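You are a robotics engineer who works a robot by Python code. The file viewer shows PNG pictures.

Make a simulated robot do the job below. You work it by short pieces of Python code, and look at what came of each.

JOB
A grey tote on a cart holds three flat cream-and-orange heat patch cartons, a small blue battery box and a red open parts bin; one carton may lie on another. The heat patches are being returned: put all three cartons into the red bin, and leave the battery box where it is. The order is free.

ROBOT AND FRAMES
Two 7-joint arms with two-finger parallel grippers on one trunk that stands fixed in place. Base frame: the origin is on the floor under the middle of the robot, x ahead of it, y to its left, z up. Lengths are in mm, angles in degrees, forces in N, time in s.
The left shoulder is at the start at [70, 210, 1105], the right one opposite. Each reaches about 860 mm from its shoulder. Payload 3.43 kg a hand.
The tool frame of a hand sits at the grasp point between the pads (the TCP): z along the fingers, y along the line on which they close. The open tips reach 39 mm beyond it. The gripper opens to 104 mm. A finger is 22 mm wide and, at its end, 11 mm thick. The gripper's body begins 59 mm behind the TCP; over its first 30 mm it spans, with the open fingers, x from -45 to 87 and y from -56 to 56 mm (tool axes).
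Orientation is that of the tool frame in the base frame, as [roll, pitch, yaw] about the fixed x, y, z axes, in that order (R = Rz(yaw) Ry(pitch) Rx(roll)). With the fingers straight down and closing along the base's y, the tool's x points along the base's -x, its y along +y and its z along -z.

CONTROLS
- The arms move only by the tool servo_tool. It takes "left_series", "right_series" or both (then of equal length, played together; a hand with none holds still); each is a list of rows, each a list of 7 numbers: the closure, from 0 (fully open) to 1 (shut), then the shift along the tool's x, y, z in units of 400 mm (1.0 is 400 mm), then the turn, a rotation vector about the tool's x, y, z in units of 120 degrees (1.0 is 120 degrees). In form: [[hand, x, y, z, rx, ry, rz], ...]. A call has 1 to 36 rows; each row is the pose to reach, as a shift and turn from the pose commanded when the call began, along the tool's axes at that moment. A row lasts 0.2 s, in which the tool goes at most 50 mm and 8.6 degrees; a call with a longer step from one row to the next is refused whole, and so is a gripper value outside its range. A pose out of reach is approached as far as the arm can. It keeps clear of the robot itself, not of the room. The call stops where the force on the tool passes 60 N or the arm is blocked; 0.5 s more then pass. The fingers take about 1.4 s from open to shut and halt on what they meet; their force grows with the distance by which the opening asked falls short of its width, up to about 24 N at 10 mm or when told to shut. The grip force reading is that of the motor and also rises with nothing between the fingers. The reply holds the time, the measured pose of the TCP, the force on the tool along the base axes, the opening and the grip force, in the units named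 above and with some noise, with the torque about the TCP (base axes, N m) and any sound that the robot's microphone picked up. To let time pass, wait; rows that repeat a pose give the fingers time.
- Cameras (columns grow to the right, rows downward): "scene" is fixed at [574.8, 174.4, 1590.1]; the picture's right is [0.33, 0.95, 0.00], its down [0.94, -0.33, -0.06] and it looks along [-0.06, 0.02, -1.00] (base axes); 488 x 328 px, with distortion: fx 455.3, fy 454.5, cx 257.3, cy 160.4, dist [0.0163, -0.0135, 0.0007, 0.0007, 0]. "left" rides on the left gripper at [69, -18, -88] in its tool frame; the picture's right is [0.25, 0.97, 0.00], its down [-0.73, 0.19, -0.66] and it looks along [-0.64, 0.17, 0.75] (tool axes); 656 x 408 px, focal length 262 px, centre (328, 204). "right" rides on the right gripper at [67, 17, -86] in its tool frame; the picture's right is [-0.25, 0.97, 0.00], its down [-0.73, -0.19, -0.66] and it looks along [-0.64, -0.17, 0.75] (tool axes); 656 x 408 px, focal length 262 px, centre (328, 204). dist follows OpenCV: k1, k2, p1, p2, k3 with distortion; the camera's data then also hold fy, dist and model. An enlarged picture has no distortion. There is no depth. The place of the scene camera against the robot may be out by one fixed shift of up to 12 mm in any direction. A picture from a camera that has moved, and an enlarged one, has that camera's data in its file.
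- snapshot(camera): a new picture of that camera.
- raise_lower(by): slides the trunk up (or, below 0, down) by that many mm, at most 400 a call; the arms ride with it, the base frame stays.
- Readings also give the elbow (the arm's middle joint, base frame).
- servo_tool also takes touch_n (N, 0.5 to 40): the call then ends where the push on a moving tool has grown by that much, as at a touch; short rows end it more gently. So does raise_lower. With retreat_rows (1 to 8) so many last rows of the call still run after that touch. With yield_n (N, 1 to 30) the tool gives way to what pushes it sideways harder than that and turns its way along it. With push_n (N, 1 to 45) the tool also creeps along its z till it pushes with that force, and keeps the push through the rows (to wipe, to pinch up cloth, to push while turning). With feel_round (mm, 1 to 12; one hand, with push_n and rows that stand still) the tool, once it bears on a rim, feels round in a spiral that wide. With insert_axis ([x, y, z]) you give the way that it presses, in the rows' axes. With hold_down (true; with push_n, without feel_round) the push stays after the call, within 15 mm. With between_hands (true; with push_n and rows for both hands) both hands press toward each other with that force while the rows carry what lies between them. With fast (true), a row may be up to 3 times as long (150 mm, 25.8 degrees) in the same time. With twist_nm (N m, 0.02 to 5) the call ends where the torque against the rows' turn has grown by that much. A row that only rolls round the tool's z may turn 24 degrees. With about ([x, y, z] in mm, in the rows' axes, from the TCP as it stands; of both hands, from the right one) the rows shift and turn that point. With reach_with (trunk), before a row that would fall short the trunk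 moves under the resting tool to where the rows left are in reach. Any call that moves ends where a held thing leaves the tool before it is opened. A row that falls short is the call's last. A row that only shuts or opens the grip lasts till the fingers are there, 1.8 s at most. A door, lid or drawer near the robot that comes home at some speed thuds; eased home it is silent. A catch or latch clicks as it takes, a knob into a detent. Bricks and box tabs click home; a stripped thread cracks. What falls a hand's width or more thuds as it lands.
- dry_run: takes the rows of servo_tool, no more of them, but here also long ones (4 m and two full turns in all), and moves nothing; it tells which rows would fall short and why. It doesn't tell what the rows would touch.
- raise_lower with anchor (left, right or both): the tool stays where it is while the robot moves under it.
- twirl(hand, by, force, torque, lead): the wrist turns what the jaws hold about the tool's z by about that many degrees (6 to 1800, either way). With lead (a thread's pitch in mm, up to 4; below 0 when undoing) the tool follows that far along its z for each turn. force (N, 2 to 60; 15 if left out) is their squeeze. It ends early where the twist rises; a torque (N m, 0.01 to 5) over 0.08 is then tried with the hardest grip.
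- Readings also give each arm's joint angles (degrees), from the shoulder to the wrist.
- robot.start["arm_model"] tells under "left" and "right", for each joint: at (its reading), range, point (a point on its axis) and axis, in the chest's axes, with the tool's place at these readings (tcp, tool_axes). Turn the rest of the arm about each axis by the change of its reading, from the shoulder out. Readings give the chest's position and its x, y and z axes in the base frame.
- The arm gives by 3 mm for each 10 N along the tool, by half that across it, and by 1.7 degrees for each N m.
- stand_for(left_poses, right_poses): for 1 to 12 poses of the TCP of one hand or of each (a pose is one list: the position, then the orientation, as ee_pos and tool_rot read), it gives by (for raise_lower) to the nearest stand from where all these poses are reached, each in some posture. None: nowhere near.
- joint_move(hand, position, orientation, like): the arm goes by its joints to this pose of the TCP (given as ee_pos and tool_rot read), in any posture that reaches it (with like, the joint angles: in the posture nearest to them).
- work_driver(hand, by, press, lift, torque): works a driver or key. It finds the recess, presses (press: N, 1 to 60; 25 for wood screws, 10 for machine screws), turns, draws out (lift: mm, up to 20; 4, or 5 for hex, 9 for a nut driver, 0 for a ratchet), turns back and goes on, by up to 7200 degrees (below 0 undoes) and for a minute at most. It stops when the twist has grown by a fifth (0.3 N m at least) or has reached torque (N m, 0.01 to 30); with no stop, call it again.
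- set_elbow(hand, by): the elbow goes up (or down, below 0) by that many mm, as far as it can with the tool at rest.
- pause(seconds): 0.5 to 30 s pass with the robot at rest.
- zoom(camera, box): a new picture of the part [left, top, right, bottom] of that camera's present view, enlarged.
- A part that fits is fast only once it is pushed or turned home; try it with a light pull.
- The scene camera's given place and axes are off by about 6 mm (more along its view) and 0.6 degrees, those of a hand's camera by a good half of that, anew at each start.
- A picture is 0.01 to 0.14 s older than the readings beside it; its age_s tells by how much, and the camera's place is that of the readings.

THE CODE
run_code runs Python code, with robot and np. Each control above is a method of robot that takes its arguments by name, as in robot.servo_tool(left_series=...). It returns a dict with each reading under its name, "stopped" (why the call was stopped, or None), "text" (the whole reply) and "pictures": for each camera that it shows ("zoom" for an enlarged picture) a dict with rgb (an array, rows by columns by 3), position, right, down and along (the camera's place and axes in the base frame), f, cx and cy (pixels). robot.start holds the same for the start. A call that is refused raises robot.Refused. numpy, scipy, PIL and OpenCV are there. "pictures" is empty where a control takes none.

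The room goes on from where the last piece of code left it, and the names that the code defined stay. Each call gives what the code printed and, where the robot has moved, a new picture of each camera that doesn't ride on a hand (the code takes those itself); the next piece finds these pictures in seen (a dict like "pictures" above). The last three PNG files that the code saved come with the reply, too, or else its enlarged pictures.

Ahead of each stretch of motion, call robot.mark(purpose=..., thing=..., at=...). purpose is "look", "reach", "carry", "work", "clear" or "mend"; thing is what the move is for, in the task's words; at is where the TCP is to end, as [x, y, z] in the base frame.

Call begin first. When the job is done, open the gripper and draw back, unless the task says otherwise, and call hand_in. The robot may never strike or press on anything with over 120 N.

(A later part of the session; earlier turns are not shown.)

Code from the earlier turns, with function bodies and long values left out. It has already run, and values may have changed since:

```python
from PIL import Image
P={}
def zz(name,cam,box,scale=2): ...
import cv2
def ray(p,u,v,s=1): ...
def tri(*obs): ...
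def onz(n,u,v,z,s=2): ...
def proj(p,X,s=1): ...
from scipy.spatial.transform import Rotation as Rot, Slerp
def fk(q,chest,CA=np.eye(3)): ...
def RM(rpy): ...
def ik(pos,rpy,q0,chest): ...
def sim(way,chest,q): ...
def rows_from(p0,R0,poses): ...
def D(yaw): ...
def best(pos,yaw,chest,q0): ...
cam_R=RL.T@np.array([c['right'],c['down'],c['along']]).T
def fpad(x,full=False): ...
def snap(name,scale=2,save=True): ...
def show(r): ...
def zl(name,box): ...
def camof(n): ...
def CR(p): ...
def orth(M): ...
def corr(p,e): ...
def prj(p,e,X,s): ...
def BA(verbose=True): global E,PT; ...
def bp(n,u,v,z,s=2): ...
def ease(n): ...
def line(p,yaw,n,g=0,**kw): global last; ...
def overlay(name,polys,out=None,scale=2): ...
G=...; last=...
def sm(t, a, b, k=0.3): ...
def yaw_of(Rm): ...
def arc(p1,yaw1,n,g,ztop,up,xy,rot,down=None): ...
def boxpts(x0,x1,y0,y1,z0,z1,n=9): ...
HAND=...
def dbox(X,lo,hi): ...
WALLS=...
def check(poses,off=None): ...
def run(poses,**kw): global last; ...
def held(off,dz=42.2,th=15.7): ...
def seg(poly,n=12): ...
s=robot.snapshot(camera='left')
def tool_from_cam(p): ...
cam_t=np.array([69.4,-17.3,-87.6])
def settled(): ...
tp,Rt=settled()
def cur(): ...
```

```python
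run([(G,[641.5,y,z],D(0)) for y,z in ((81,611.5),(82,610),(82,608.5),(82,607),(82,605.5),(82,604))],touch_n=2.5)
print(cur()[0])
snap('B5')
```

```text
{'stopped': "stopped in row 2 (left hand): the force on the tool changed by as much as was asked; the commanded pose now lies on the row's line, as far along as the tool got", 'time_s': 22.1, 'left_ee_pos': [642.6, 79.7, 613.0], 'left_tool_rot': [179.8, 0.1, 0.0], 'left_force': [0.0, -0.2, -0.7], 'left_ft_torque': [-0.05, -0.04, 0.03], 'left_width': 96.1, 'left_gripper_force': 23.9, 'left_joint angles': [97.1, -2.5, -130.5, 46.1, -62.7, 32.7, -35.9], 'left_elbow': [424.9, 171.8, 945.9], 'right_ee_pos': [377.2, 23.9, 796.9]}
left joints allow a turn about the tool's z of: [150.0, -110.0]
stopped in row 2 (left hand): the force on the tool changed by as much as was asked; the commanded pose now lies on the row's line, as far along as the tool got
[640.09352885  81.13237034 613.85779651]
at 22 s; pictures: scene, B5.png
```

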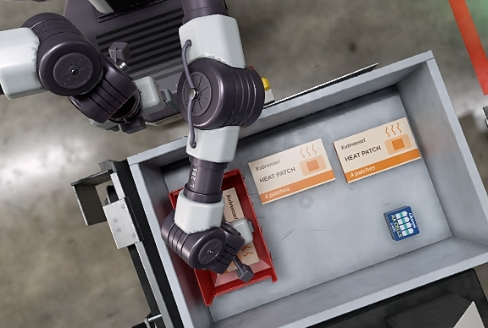

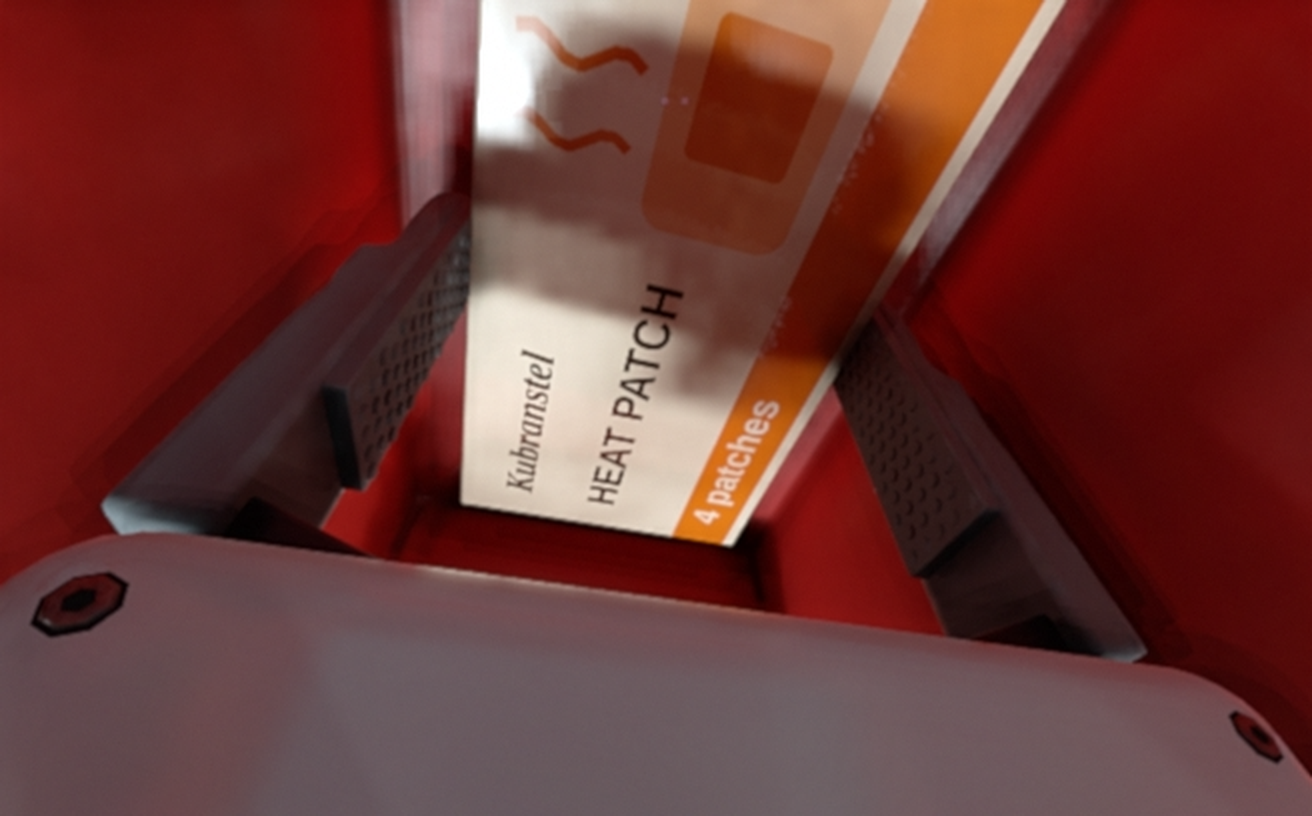

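```python
zz('s8','scene',[240,125,350,210],2)
zz('s9','scene',[325,110,430,190],2)
```

```text
s8 (327, 488, 3) {'position': array([ 574.8,  174.4, 1590.1]), 'right': array([0.3259, 0.9454, 0.    ]), 'down': array([ 0.9434, -0.3253, -0.0643]), 'along': array([-0.0608,  0.021 , -0.9979]), 'f': 1750.9, 'cx': 99.2, 'cy': 136.3, 'age_s': 0.063}
s9 (327, 488, 3) {'position': array([ 574.8,  174.4, 1590.1]), 'right': array([0.3259, 0.9454, 0.    ]), 'down': array([ 0.9434, -0.3253, -0.0643]), 'along': array([-0.0608,  0.021 , -0.9979]), 'f': 1861.6, 'cx': -246.4, 'cy': 206.1, 'age_s': 0.063}
at 22 s; pictures: s8.png, s9.png
```

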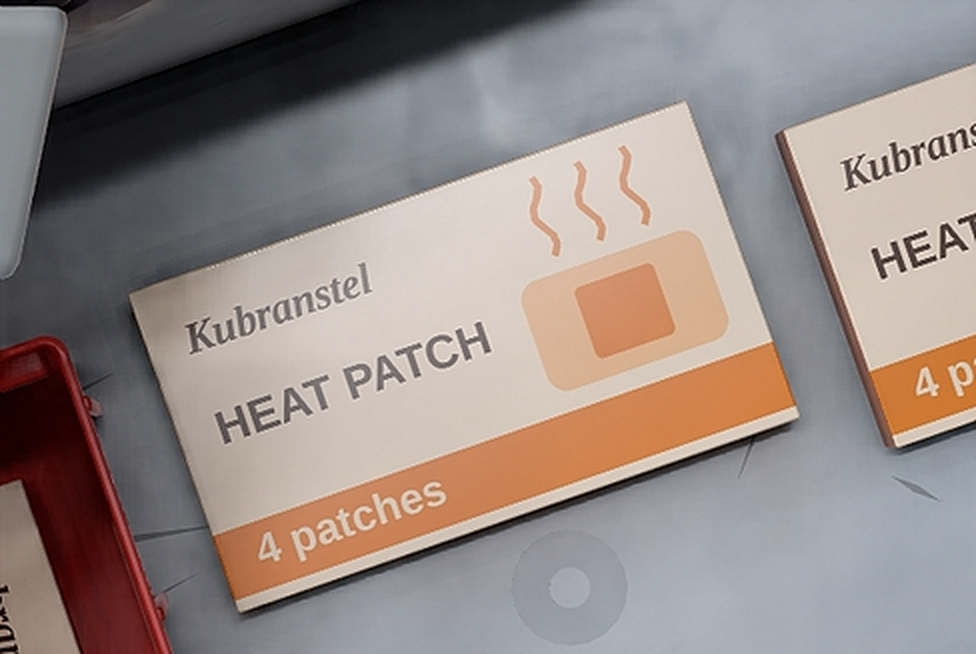

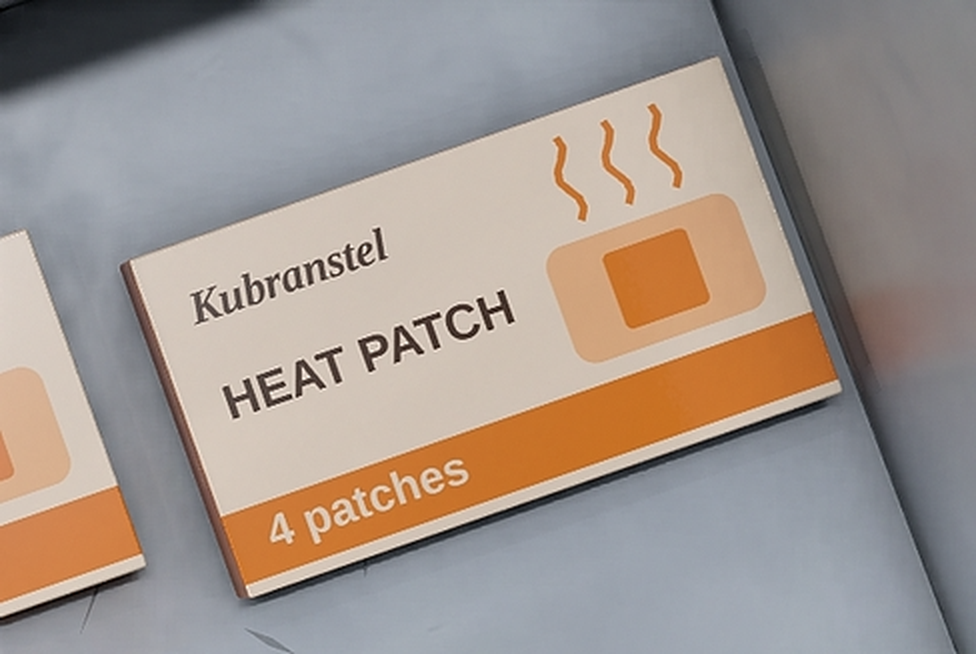

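```python
C2=[bp('s8',*p,584.4) for p in [(130,295),(686,101),(799,418),(239,612)]]
C3=[bp('s9',*p,584.4) for p in [(131,260),(719,57),(842,391),(249,598)]]
def info(C):
    c=np.mean(C,0);d=(C[1]-C[0]+C[2]-C[3])/2;w=(C[3]-C[0]+C[2]-C[1])/2
    print(np.round(C,1).tolist(),c.round(1),np.linalg.norm(d).round(1),np.linalg.norm(w).round(1),np.degrees(np.arctan2(d[1],d[0])).round(2));return c,np.degrees(np.arctan2(d[1],d[0]))
c2,y2=info(C2);c3,y3=info(C3)
GO=0.03
def lift_swing(p1,yaw1,n,ztop,up,xy,rot,down):
    return arc(p1,yaw1,n,lambda i:GO if i<=up[1]-1 else 0,ztop,up,xy,rot,down)
poses=lift_swing([c2[0],c2[1],640],y2,22,755,(0,6),(4.5,17),(4.5,18.5),(15,22))
m,t=check(poses)
for g,p,Rm in poses: print(g,p.round(0),round(yaw_of(Rm)))
```

```text
[[514.2, 175.9, 584.4], [513.5, 345.9, 584.4], [610.3, 346.0, 584.4], [610.3, 175.9, 584.4]] [562.1 260.9 584.4] 170.0 96.4 90.11
[[530.7, 370.1, 584.4], [530.6, 540.1, 584.4], [627.0, 540.2, 584.4], [627.3, 369.5, 584.4]] [578.9 455.  584.4] 170.3 96.6 90.06
{'tN': 38, 'tF': 79, 'tR': 26, 'tL': 194, 'bL': 3, 'bR': 1, 'bN': 34, 'bF': 44} step 33.6 8.0
every row is in reach
0.03 [640.  81. 623.] 0
0.03 [640.  81. 651.] 0
0.03 [640.  81. 684.] 0
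0.03 [640.  81. 718.] 0
0.03 [640.  82. 746.] 0
0 [637.  87. 755.] 3
0 [633.  98. 755.] 9
0 [626. 115. 755.] 17
0 [617. 135. 755.] 25
0 [608. 156. 755.] 33
0 [599. 176. 755.] 41
0 [590. 197. 755.] 49
0 [581. 217. 755.] 57
0 [573. 236. 755.] 65
0 [567. 250. 755.] 73
0 [563. 258. 749.] 81
0 [562. 261. 733.] 87
0 [562. 261. 709.] 90
0 [562. 261. 686.] 90
0 [562. 261. 662.] 90
0 [562. 261. 646.] 90
0 [562. 261. 640.] 90
at 22 s; pictures: scene
```

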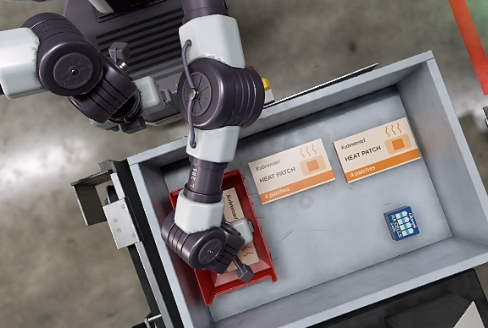

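```python
robot.mark(purpose='clear',thing='top heat patch carton, now in the red bin',at=[640,82,755])
last=robot.servo_tool(left_series=[[GO,0,0,0,0,0,0]]);show(last)
print('width',last['left_width'])
if last['left_width']>99.5:
    robot.mark(purpose='reach',thing='middle heat patch carton',at=[562,261,611])
    poses=lift_swing([c2[0],c2[1],640],y2,22,755,(0,6),(4.5,17),(4.5,18.5),(15,22))
    run(poses)
    print(cur()[0])
    snap('C1',save=False);overlay('C1',[C2])
```

```text
{'stopped': None, 'time_s': 22.9, 'left_ee_pos': [642.3, 80.0, 613.2], 'left_tool_rot': [179.8, 0.0, -0.1], 'left_force': [0.6, 0.0, -0.3], 'left_ft_torque': [-0.01, -0.01, 0.01], 'left_width': 100.8, 'left_gripper_force': 0.1, 'left_joint angles': [97.2, -2.4, -130.4, 46.2, -62.7, 32.7, -35.9], 'left_elbow': [422.2, 172.9, 952.8], 'right_ee_pos': [377.2, 23.9, 797.0]}
left joints allow a turn about the tool's z of: [150.0, -110.0]
width 100.8
{'stopped': None, 'time_s': 28.4, 'left_ee_pos': [562.9, 258.6, 640.2], 'left_tool_rot': [-179.9, 0.0, 89.8], 'left_force': [0.0, 0.5, -0.2], 'left_ft_torque': [0.03, 0.04, -0.01], 'left_width': 104.0, 'left_gripper_force': 0.1, 'left_joint angles': [105.3, 32.1, -122.4, 84.9, -67.1, 14.7, 51.9], 'left_elbow': [377.9, 376.2, 992.5], 'right_ee_pos': [376.6, 25.0, 796.3]}
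left joints allow a turn about the tool's z of: [230.0, -120.0]
[562.92716759 257.96972024 641.51120718]
at 28 s; pictures: scene, C1.png
```

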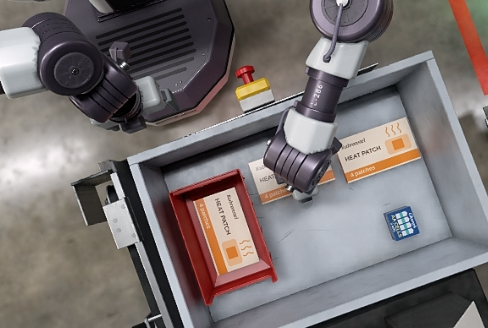

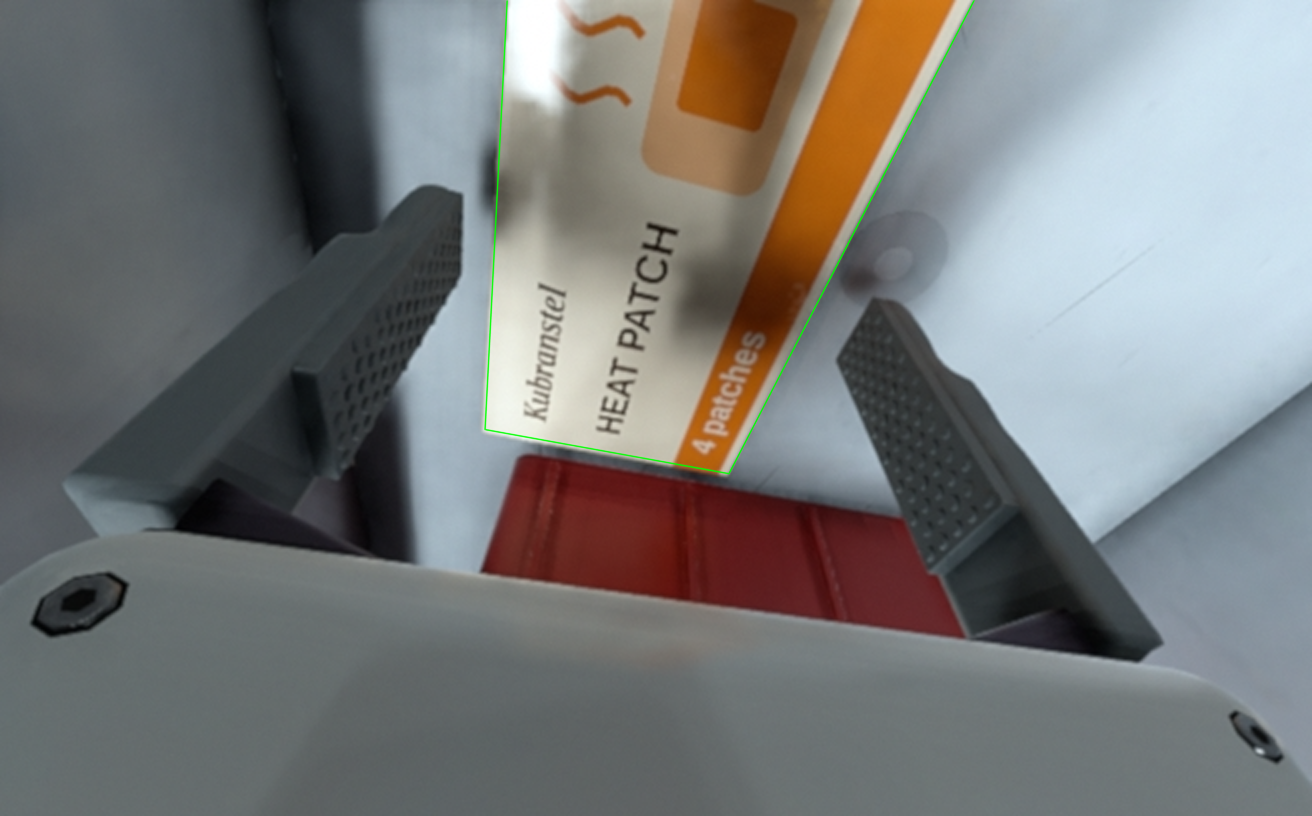

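```python
line([c2[0],c2[1],610.5],y2,4,touch_n=5)
pg=cur()[0];print(pg)
if last['stopped'] is None and abs(pg[2]-610.5)<2.5:
    last=robot.servo_tool(left_series=[[G,0,0,0,0,0,0]]);show(last)
pg,Rg=cur();print(pg)
snap('C2')
poses=arc([641,82,750],0,18,G,750,(0,6.5),(3.7,18),(3,17))
m,t=check(poses,0)
```

```text
{'stopped': None, 'time_s': 30.1, 'left_ee_pos': [562.2, 262.7, 609.6], 'left_tool_rot': [179.7, 0.1, 90.3], 'left_force': [-0.4, 0.3, -0.1], 'left_ft_torque': [0.01, 0.0, 0.02], 'left_width': 104.0, 'left_gripper_force': 0.1, 'left_joint angles': [101.5, 32.6, -122.5, 84.1, -64.5, 11.9, 51.8], 'left_elbow': [378.8, 377.0, 970.9], 'right_ee_pos': [376.6, 25.0, 796.3]}
left joints allow a turn about the tool's z of: [230.0, -130.0]
[561.43832829 262.67900074 608.46591898]
{'stopped': None, 'time_s': 30.8, 'left_ee_pos': [563.3, 262.5, 608.7], 'left_tool_rot': [179.8, 0.1, 90.3], 'left_force': [0.2, -0.1, 0.4], 'left_ft_torque': [0.01, 0.01, 0.02], 'left_width': 96.0, 'left_gripper_force': 24.1, 'left_joint angles': [101.5, 32.5, -122.5, 83.8, -64.5, 12.0, 51.7], 'left_elbow': [378.8, 377.0, 970.9], 'right_ee_pos': [376.6, 25.0, 796.3]}
left joints allow a turn about the tool's z of: [230.0, -130.0]
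[561.86432738 262.41652753 608.42109322]
{'tN': 38, 'tF': 87, 'tR': 27, 'tL': 192, 'bL': 8, 'bR': 19, 'bN': 15, 'bF': 73} step 31.1 8.1
every row is in reach
at 31 s; pictures: scene, C2.png
```

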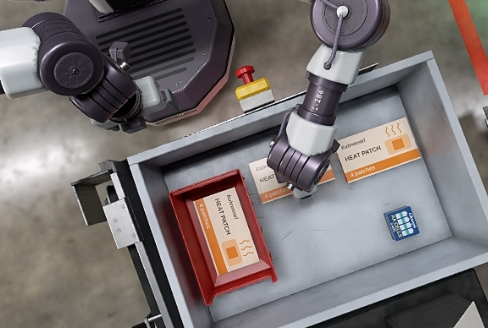

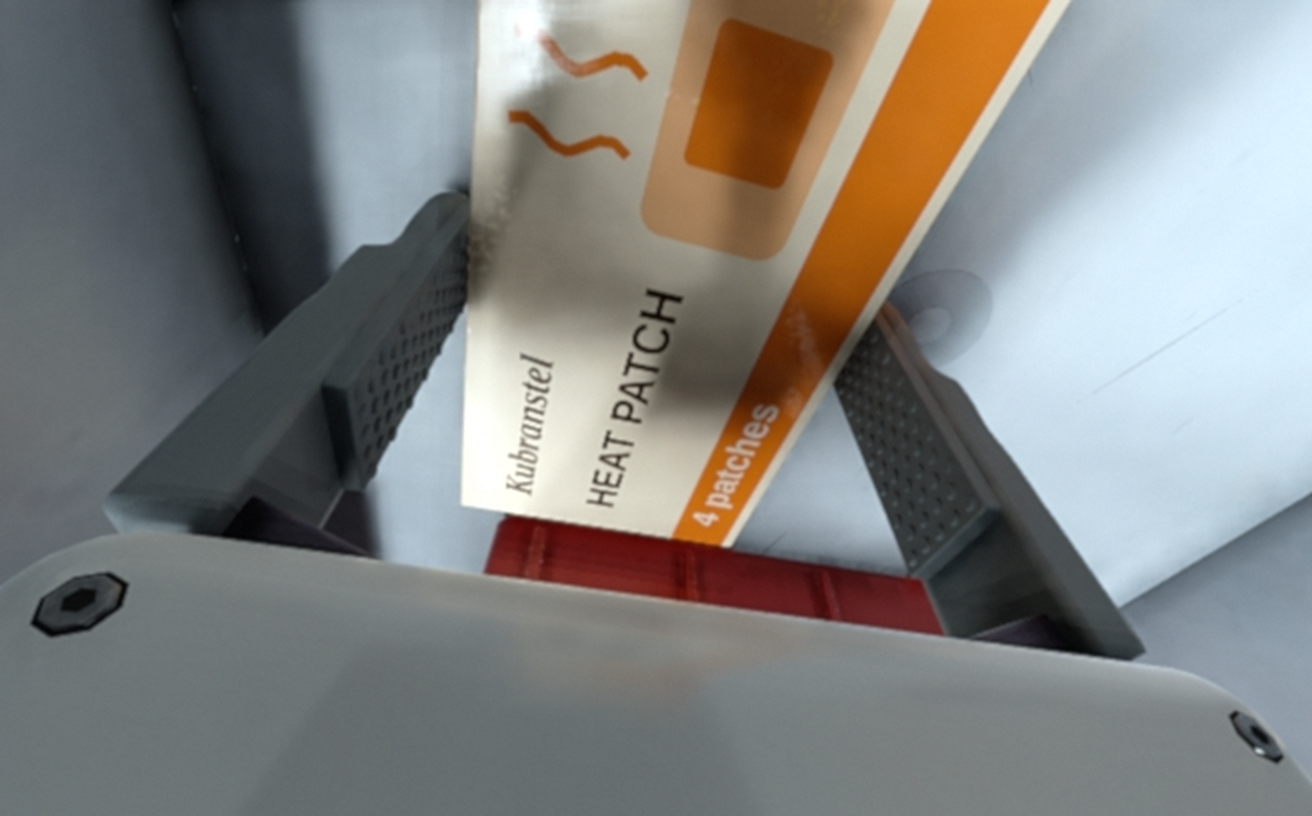

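```python
poses=arc([641,82.2,640],0,25,G,753,(0,6.5),(4.2,17.5),(3.6,17.5),(17.5,25))
m,t=check(poses,-2)
```

```text
{'tN': 39, 'tF': 78, 'tR': 27, 'tL': 192, 'bL': 2, 'bR': 2, 'bN': 13, 'bF': 21} step 31.8 8.1
every row is in reach
at 31 s; pictures: scene
```

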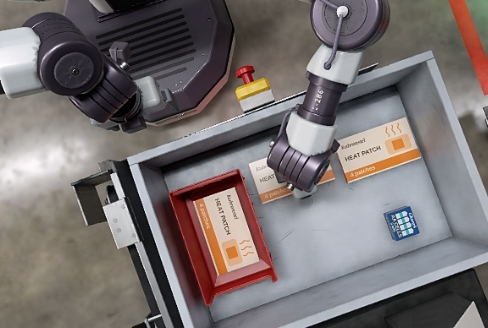

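```python
m,t=check(poses[:17],-2)
if m>=10:
    robot.mark(purpose='carry',thing='middle heat patch carton into the red bin',at=[641,82,629])
    run(poses)
    print(cur()[0])
    if last['stopped'] is None:
        run([(G,[641,82.2,z],D(0)) for z in (636,633,631,629.5,628,626.5,625,623.5,622)],touch_n=2.5)
    print(cur()[0])
    snap('C3')
```

```text
{'tN': 39, 'tF': 89, 'tR': 28, 'tL': 192, 'bL': 12, 'bR': 22, 'bN': 18, 'bF': 76} step 31.8 8.1
every row is in reach
{'stopped': None, 'time_s': 37.1, 'left_ee_pos': [640.8, 81.3, 638.8], 'left_tool_rot': [-179.9, 0.2, 0.3], 'left_force': [-0.2, -0.4, 0.5], 'left_ft_torque': [0.01, -0.01, 0.02], 'left_width': 96.0, 'left_gripper_force': 24.2, 'left_joint angles': [99.7, -2.2, -130.0, 47.4, -64.8, 33.7, -35.9], 'left_elbow': [424.9, 173.0, 966.4], 'right_ee_pos': [376.6, 23.8, 797.0]}
left joints allow a turn about the tool's z of: [150.0, -230.0]
[640.89702883  83.13050704 639.35453002]
{'stopped': "stopped in row 7 (left hand): the force on the tool changed by as much as was asked; the commanded pose now lies on the row's line, as far along as the tool got", 'time_s': 39.0, 'left_ee_pos': [641.8, 80.9, 629.3], 'left_tool_rot': [179.8, 0.1, -0.3], 'left_force': [-0.6, -0.7, 0.5], 'left_ft_torque': [-0.09, 0.13, 0.0], 'left_width': 96.0, 'left_gripper_force': 24.0, 'left_joint angles': [98.7, -2.1, -129.9, 47.2, -63.8, 32.9, -36.2], 'left_elbow': [421.4, 172.0, 958.8], 'right_ee_pos': [376.5, 23.7, 796.9]}
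left joints allow a turn about the tool's z of: [150.0, -230.0]
stopped in row 7 (left hand): the force on the tool changed by as much as was asked; the commanded pose now lies on the row's line, as far along as the tool got
[640.58451798  83.0654901  629.73791878]
at 39 s; pictures: scene, C3.png
```

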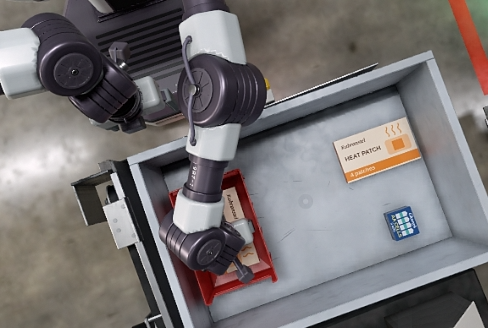

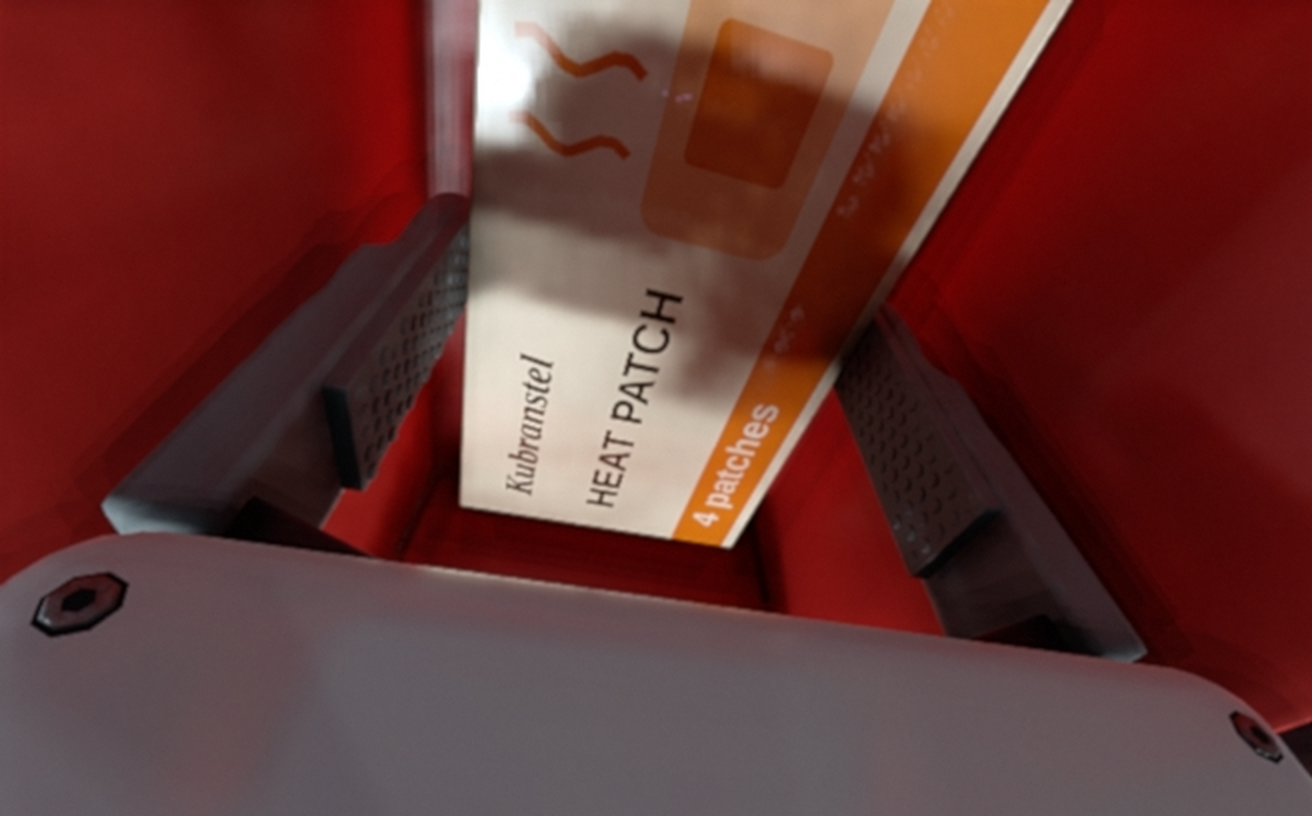

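```python
zz('s10','scene',[150,190,290,320],2)
tp,Rt=cur()
im=np.array(Image.open('s10.png'))
for X,col in (([69,-18,-88],(0,255,0)),([87,-56,-89],(255,255,0)),([87,56,-89],(255,255,0)),([-45,-56,-89],(255,255,0)),([-45,56,-89],(255,255,0)),([0,0,-145],(0,255,255))):
    u,v=prj(P['s10'],E['S'],tp+Rt@np.array(X,float),2);cv2.circle(im,(int(u),int(v)),4,col,-1)
Image.fromarray(im).save('s10.png')
```

```text
s10 (327, 488, 3) {'position': array([ 574.8,  174.4, 1590.1]), 'right': array([0.3259, 0.9454, 0.    ]), 'down': array([ 0.9434, -0.3253, -0.0643]), 'along': array([-0.0608,  0.021 , -0.9979]), 'f': 1148.2, 'cx': 337.9, 'cy': -74.9, 'age_s': 0.1}
at 39 s; pictures: s10.png
```

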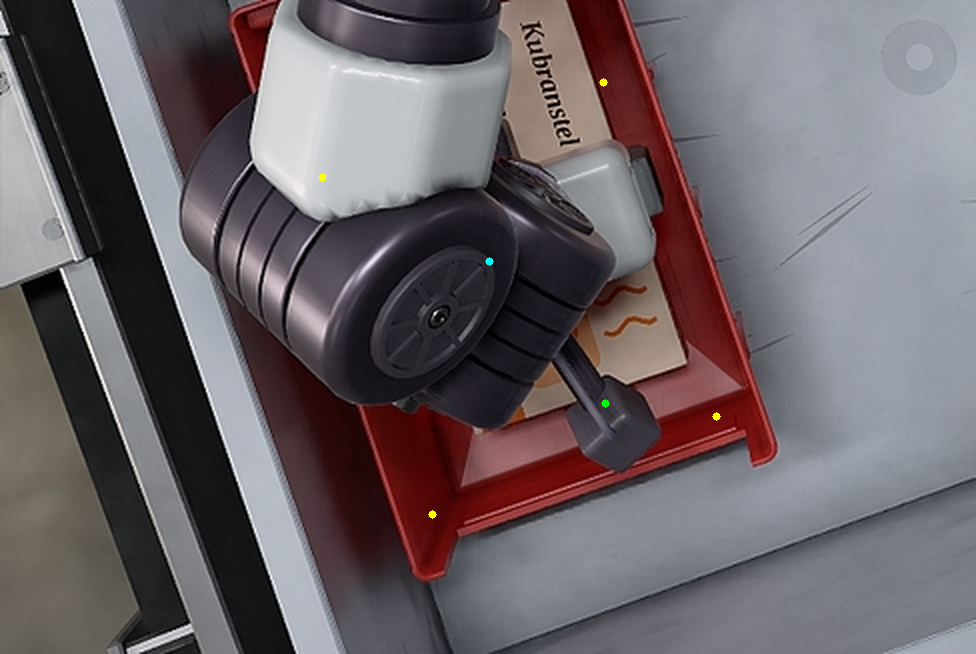

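```python
g3=[c3[0],c3[1]-17]
def mk(): return lift_swing([g3[0],g3[1],640],y3,22,753,(0,5.5),(4.2,19),(4.2,18.2),(13,22))
poses=mk()
m,t=check(poses)
X=[(p+HAND@Rm.T) for g,p,Rm in poses[5:]]
mm=min(dbox(x,*WALLS[k]) for x in X for k in WALLS);print('swing clearance',mm)
if mm>10 and 'every row' in t:
    robot.mark(purpose='clear',thing='middle heat patch carton, now in the red bin',at=[641,82,753])
    last=robot.servo_tool(left_series=[[GO,0,0,0,0,0,0]]);show(last)
    if last['left_width']>99.5:
        robot.mark(purpose='reach',thing='last heat patch carton',at=[579,438,610])
        run(mk());print(cur()[0])
        snap('D1',save=False);overlay('D1',[C3])
```

```text
{'tN': 56, 'tF': 78, 'tR': 28, 'tL': 17, 'bL': 1, 'bR': 3, 'bN': 44, 'bF': 59} step 35.4 8.1
every row is in reach
swing clearance 16.957049565074044
{'stopped': None, 'time_s': 39.7, 'left_ee_pos': [642.3, 80.7, 629.3], 'left_tool_rot': [-179.8, 0.0, -0.3], 'left_force': [-0.6, -0.1, -1.4], 'left_ft_torque': [0.01, 0.01, -0.01], 'left_width': 100.9, 'left_gripper_force': 0.1, 'left_joint angles': [98.6, -2.5, -130.4, 46.8, -64.0, 33.1, -36.2], 'left_elbow': [425.5, 168.8, 963.4], 'right_ee_pos': [376.6, 23.7, 796.9]}
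left joints allow a turn about the tool's z of: [150.0, -230.0]
{'stopped': None, 'time_s': 45.0, 'left_ee_pos': [579.6, 435.7, 639.1], 'left_tool_rot': [179.9, 0.4, 89.9], 'left_force': [-0.3, -1.3, -1.0], 'left_ft_torque': [0.0, -0.01, -0.01], 'left_width': 103.8, 'left_gripper_force': 0.1, 'left_joint angles': [103.4, 41.4, -127.9, 60.7, -68.5, 22.8, 20.3], 'left_elbow': [347.9, 425.3, 974.8], 'right_ee_pos': [376.4, 24.3, 797.1]}
left joints allow a turn about the tool's z of: [200.0, -160.0]
[578.5714505  436.50979341 638.34559209]
at 45 s; pictures: scene, D1.png
```

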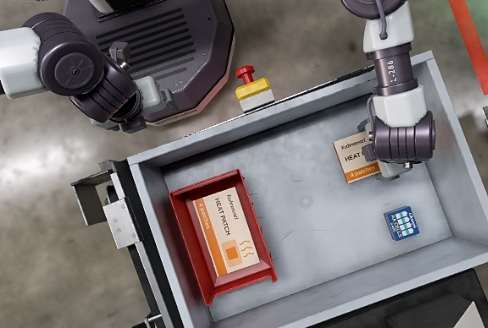

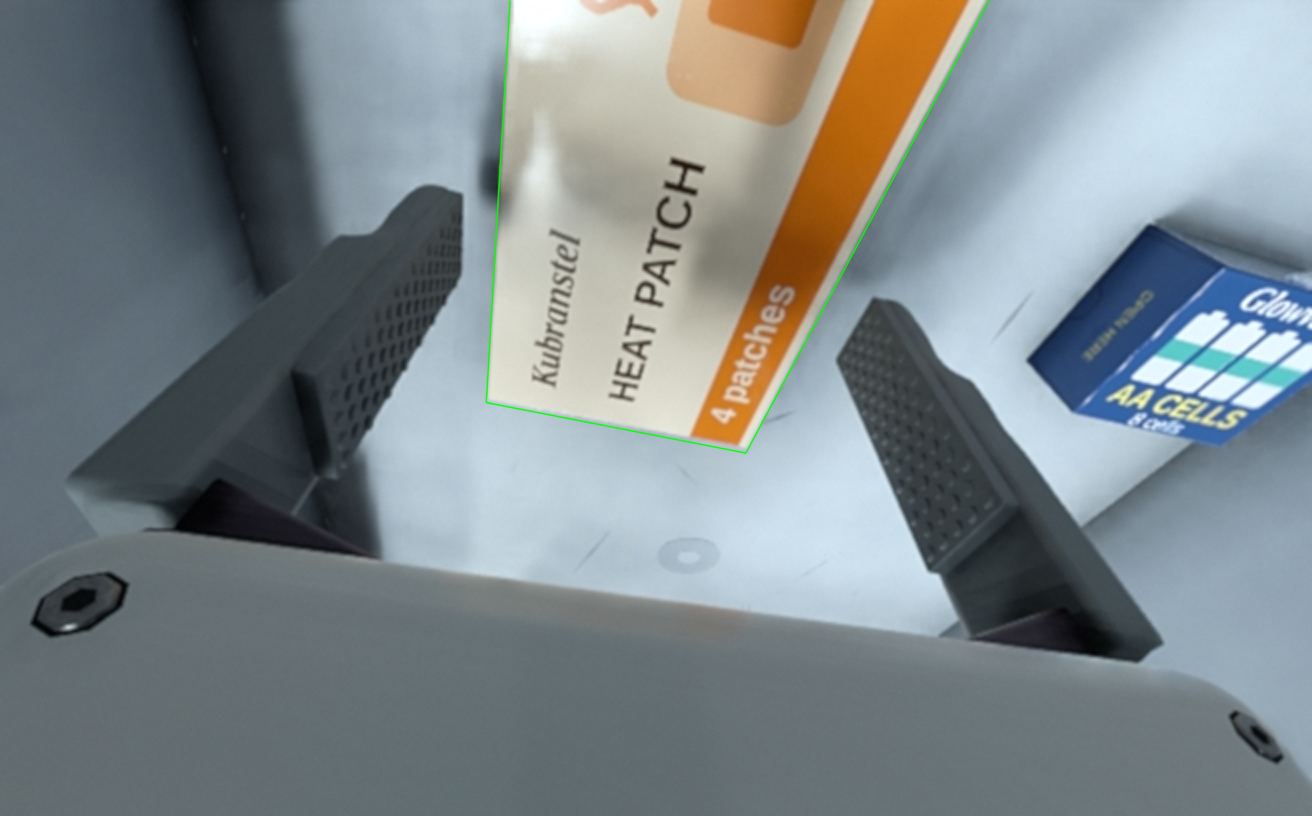

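```python
line([g3[0],g3[1]-0.5,610],y3,4,touch_n=5)
pg=cur()[0];print(pg)
if last['stopped'] is None and abs(pg[2]-610)<2.7:
    last=robot.servo_tool(left_series=[[G,0,0,0,0,0,0]]);show(last)
pg,Rg=cur();print(pg)
snap('D2')
off=c3[1]-pg[1];print('off',off)
poses=arc([639-off,82.2,656],0,25,G,753,(0,8),(1.2,18),(4,18),(18,25))
m,t=check(poses[:18],off)
m2,t2=check(poses,off)
```

```text
{'stopped': None, 'time_s': 46.7, 'left_ee_pos': [578.1, 438.9, 608.7], 'left_tool_rot': [179.9, 0.0, 89.9], 'left_force': [-0.2, 0.6, -0.1], 'left_ft_torque': [0.01, -0.04, 0.0], 'left_width': 103.8, 'left_gripper_force': 0.0, 'left_joint angles': [97.5, 41.8, -122.0, 57.9, -69.2, 18.6, 18.0], 'left_elbow': [351.4, 428.5, 948.0], 'right_ee_pos': [375.4, 24.1, 794.8]}
left joints allow a turn about the tool's z of: [200.0, -160.0]
[577.93094172 438.5330536  607.83946092]
{'stopped': None, 'time_s': 47.5, 'left_ee_pos': [578.8, 439.2, 610.0], 'left_tool_rot': [179.9, 0.1, 90.5], 'left_force': [0.0, 0.3, -0.3], 'left_ft_torque': [-0.01, -0.01, -0.01], 'left_width': 95.9, 'left_gripper_force': 23.8, 'left_joint angles': [97.5, 41.7, -122.0, 57.5, -69.2, 18.8, 18.3], 'left_elbow': [351.6, 425.0, 945.1], 'right_ee_pos': [376.2, 24.4, 796.6]}
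left joints allow a turn about the tool's z of: [200.0, -160.0]
[579.44004265 438.50693689 609.32333812]
off 16.472717622914047
{'tN': 56, 'tF': 84, 'tR': 27, 'tL': 9, 'bL': 18, 'bR': 22, 'bN': 18, 'bF': 75} step 36.0 8.1
every row is in reach
{'tN': 56, 'tF': 84, 'tR': 27, 'tL': 9, 'bL': 2, 'bR': 2, 'bN': 13, 'bF': 21} step 36.0 8.1
every row is in reach
at 48 s; pictures: scene, D2.png
```

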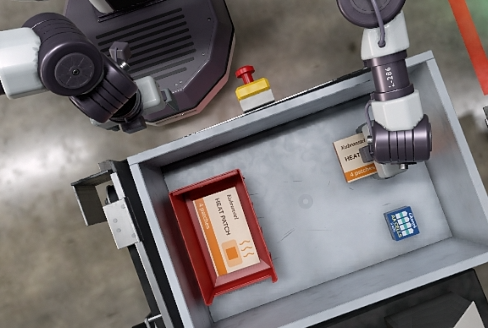

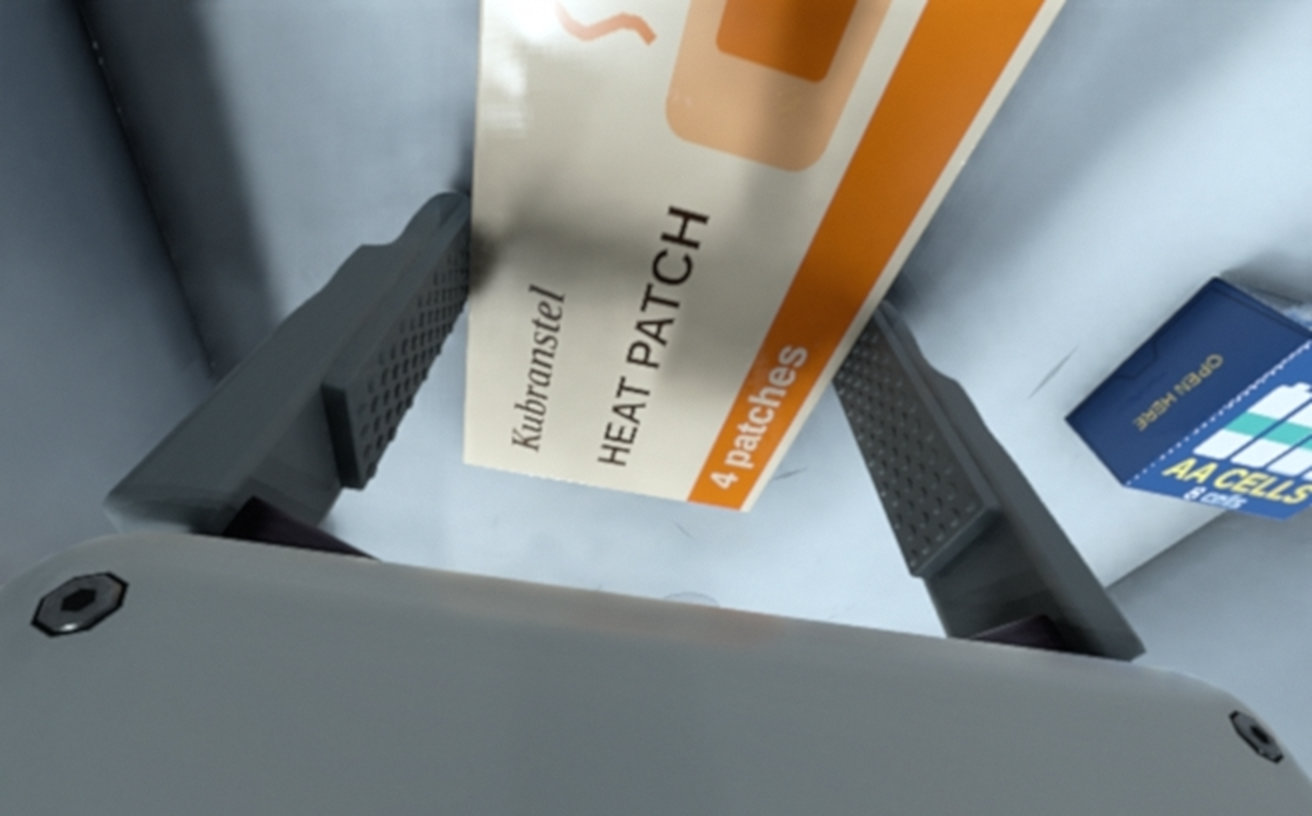

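```python
robot.mark(purpose='carry',thing='last heat patch carton into the red bin',at=[622,82,646])
run(poses);print(cur()[0])
if last['stopped'] is None:
    run([(G,[639-off,82.2,z],D(0)) for z in (652.5,650,648,646.5,645,643.5,642,640.5,639)],touch_n=2.5)
print(cur()[0])
snap('D3')
```

```text
{'stopped': None, 'time_s': 52.8, 'left_ee_pos': [621.4, 80.6, 654.6], 'left_tool_rot': [-179.7, 0.0, 0.1], 'left_force': [0.0, 0.5, -0.7], 'left_ft_torque': [-0.03, 0.02, 0.01], 'left_width': 95.9, 'left_gripper_force': 24.0, 'left_joint angles': [104.9, 1.4, -130.0, 60.7, -61.3, 31.4, -27.9], 'left_elbow': [419.8, 195.2, 1000.6], 'right_ee_pos': [376.7, 23.3, 795.5]}
left joints allow a turn about the tool's z of: [150.0, -210.0]
[620.69451617  82.19594938 655.64896909]
{'stopped': "stopped in row 5 (left hand): the force on the tool changed by as much as was asked; the commanded pose now lies on the row's line, as far along as the tool got", 'time_s': 54.4, 'left_ee_pos': [623.6, 80.3, 649.1], 'left_tool_rot': [-179.8, 0.1, 0.0], 'left_force': [0.1, 0.7, -0.4], 'left_ft_torque': [-0.03, 0.0, 0.01], 'left_width': 95.9, 'left_gripper_force': 24.1, 'left_joint angles': [103.9, 1.0, -130.4, 59.5, -60.8, 31.4, -28.3], 'left_elbow': [419.6, 193.6, 992.7], 'right_ee_pos': [376.6, 23.3, 795.5]}
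left joints allow a turn about the tool's z of: [150.0, -220.0]
stopped in row 5 (left hand): the force on the tool changed by as much as was asked; the commanded pose now lies on the row's line, as far along as the tool got
[622.25514343  81.7372898  648.36959036]
at 54 s; pictures: scene, D3.png
```

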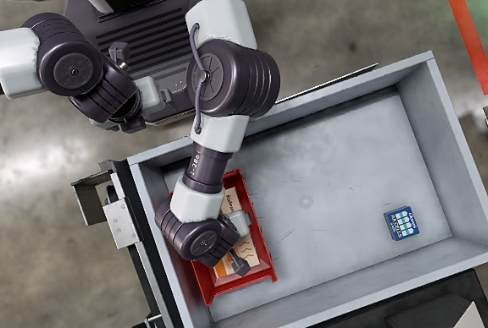

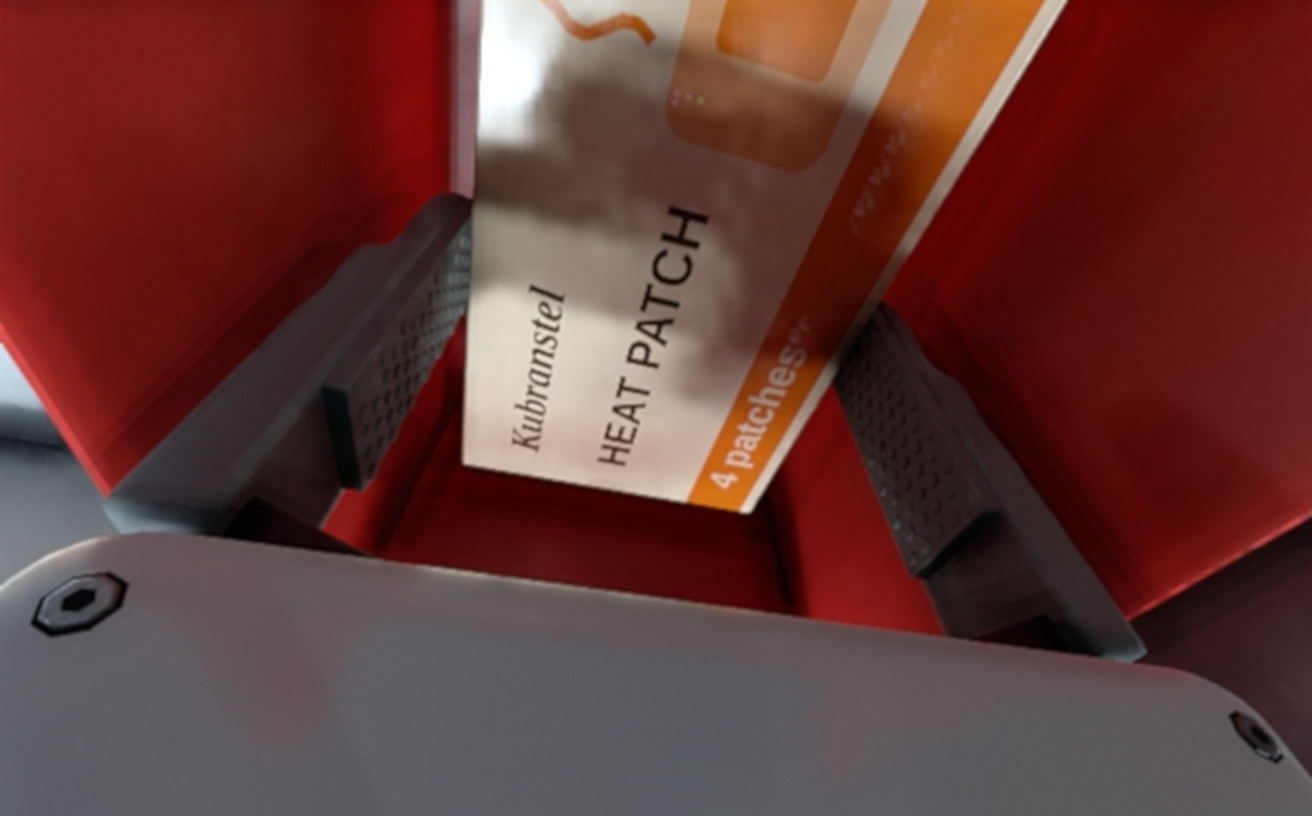

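```python
def mk(): return lift_swing([570,270,835],0,12,835,(0,9),(4.2,12),(4,12),None)
poses=mk();m,t=check(poses)
mm=min(dbox(p+HAND@Rm.T,*WALLS[k]) for g,p,Rm in poses[4:] for k in WALLS);print(mm)
if mm>10 and 'every row' in t:
    robot.mark(purpose='clear',thing='last heat patch carton, now in the red bin',at=[570,270,835])
    last=robot.servo_tool(left_series=[[GO,0,0,0,0,0,0]]);show(last)
    if last['left_width']>99.5:
        run(mk())
        zz('s11','scene',[140,150,310,320],2)
        zz('s12','scene',[340,180,488,328],2)
        snap('F1')
```

```text
{'tN': 95, 'tF': 97, 'tR': 27, 'tL': 218, 'bL': 2, 'bR': 2, 'bN': 41, 'bF': 82} step 43.0 0.4
every row is in reach
25.496732454477296
{'stopped': None, 'time_s': 55.5, 'left_ee_pos': [623.4, 80.6, 647.7], 'left_tool_rot': [-180.0, -0.3, -0.1], 'left_force': [-0.4, -0.2, 0.0], 'left_ft_torque': [-0.01, 0.01, -0.02], 'left_width': 100.7, 'left_gripper_force': 0.0, 'left_joint angles': [103.9, 1.5, -130.0, 60.3, -60.5, 30.5, -27.9], 'left_elbow': [419.3, 195.7, 988.7], 'right_ee_pos': [376.6, 23.3, 795.6]}
left joints allow a turn about the tool's z of: [150.0, -220.0]
{'stopped': None, 'time_s': 59.0, 'left_ee_pos': [572.7, 269.1, 835.2], 'left_tool_rot': [179.7, 0.2, 0.0], 'left_force': [0.4, 0.0, 0.3], 'left_ft_torque': [0.0, -0.01, -0.02], 'left_width': 104.1, 'left_gripper_force': 0.1, 'left_joint angles': [129.7, 25.2, -133.3, 77.4, -75.0, 39.7, -46.4], 'left_elbow': [338.3, 341.9, 1121.3], 'right_ee_pos': [376.6, 23.8, 795.5]}
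left joints allow a turn about the tool's z of: [130.0, -220.0]
s11 (327, 488, 3) {'position': array([ 574.8,  174.4, 1590.1]), 'right': array([0.3259, 0.9454, 0.    ]), 'down': array([ 0.9434, -0.3253, -0.0643]), 'along': array([-0.0608,  0.021 , -0.9979]), 'f': 877.6, 'cx': 306.2, 'cy': 20.0, 'age_s': 0.095}
s12 (327, 488, 3) {'position': array([ 574.8,  174.4, 1590.1]), 'right': array([0.3259, 0.9454, 0.    ]), 'down': array([ 0.9434, -0.3253, -0.0643]), 'along': array([-0.0608,  0.021 , -0.9979]), 'f': 1008.5, 'cx': -81.0, 'cy': -43.1, 'age_s': 0.095}
at 59 s; pictures: scene, s11.png, s12.png, F1.png
```

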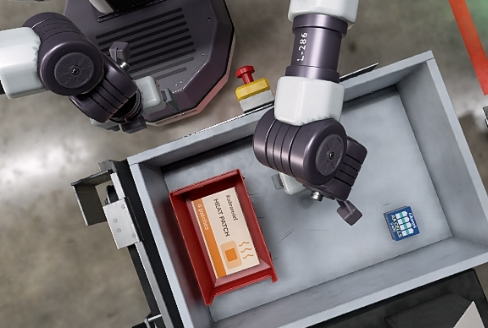

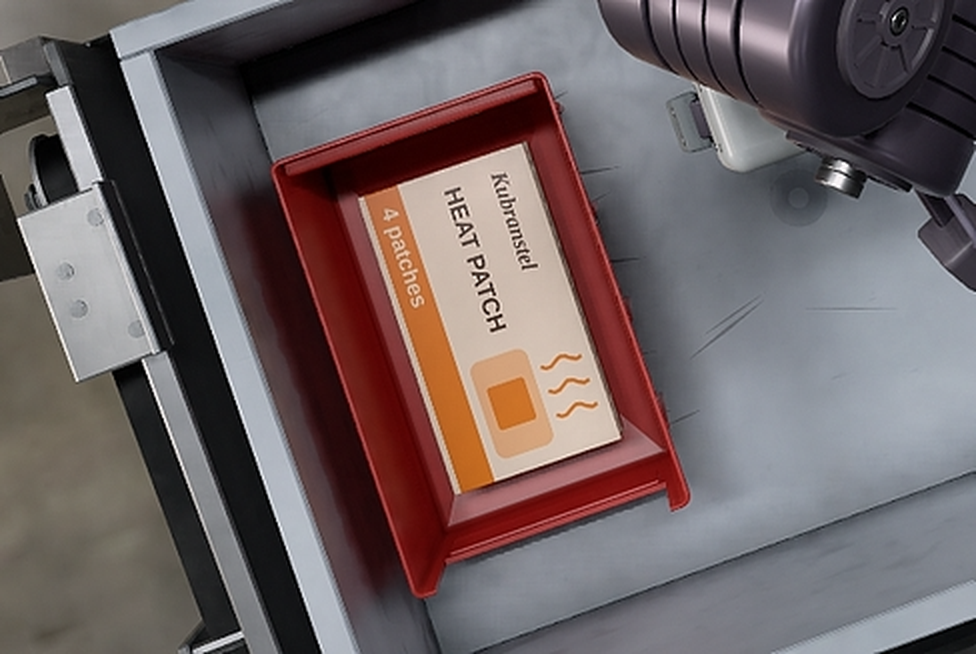

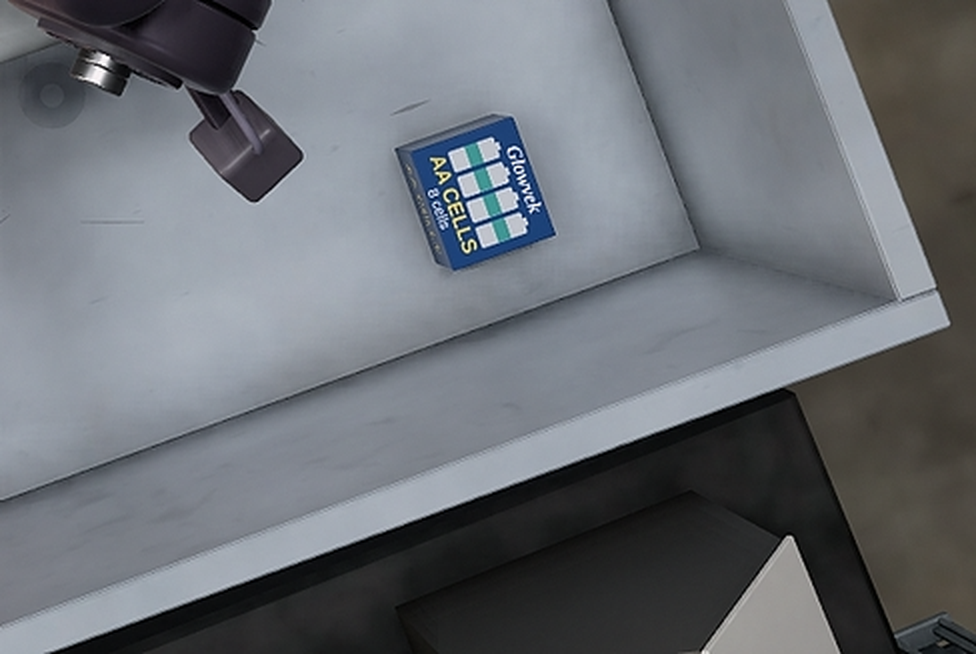

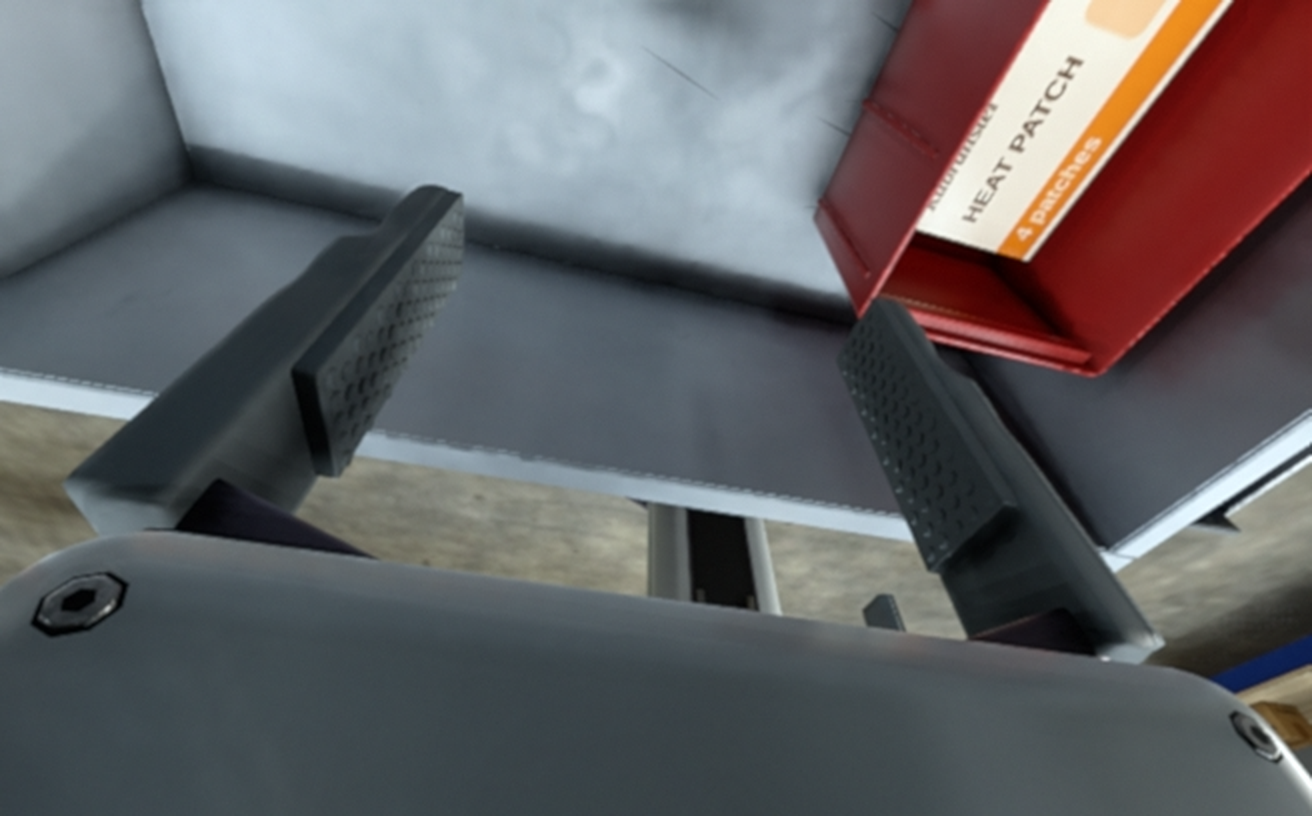

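Request:
hand_in()

```text
Handed in.
```

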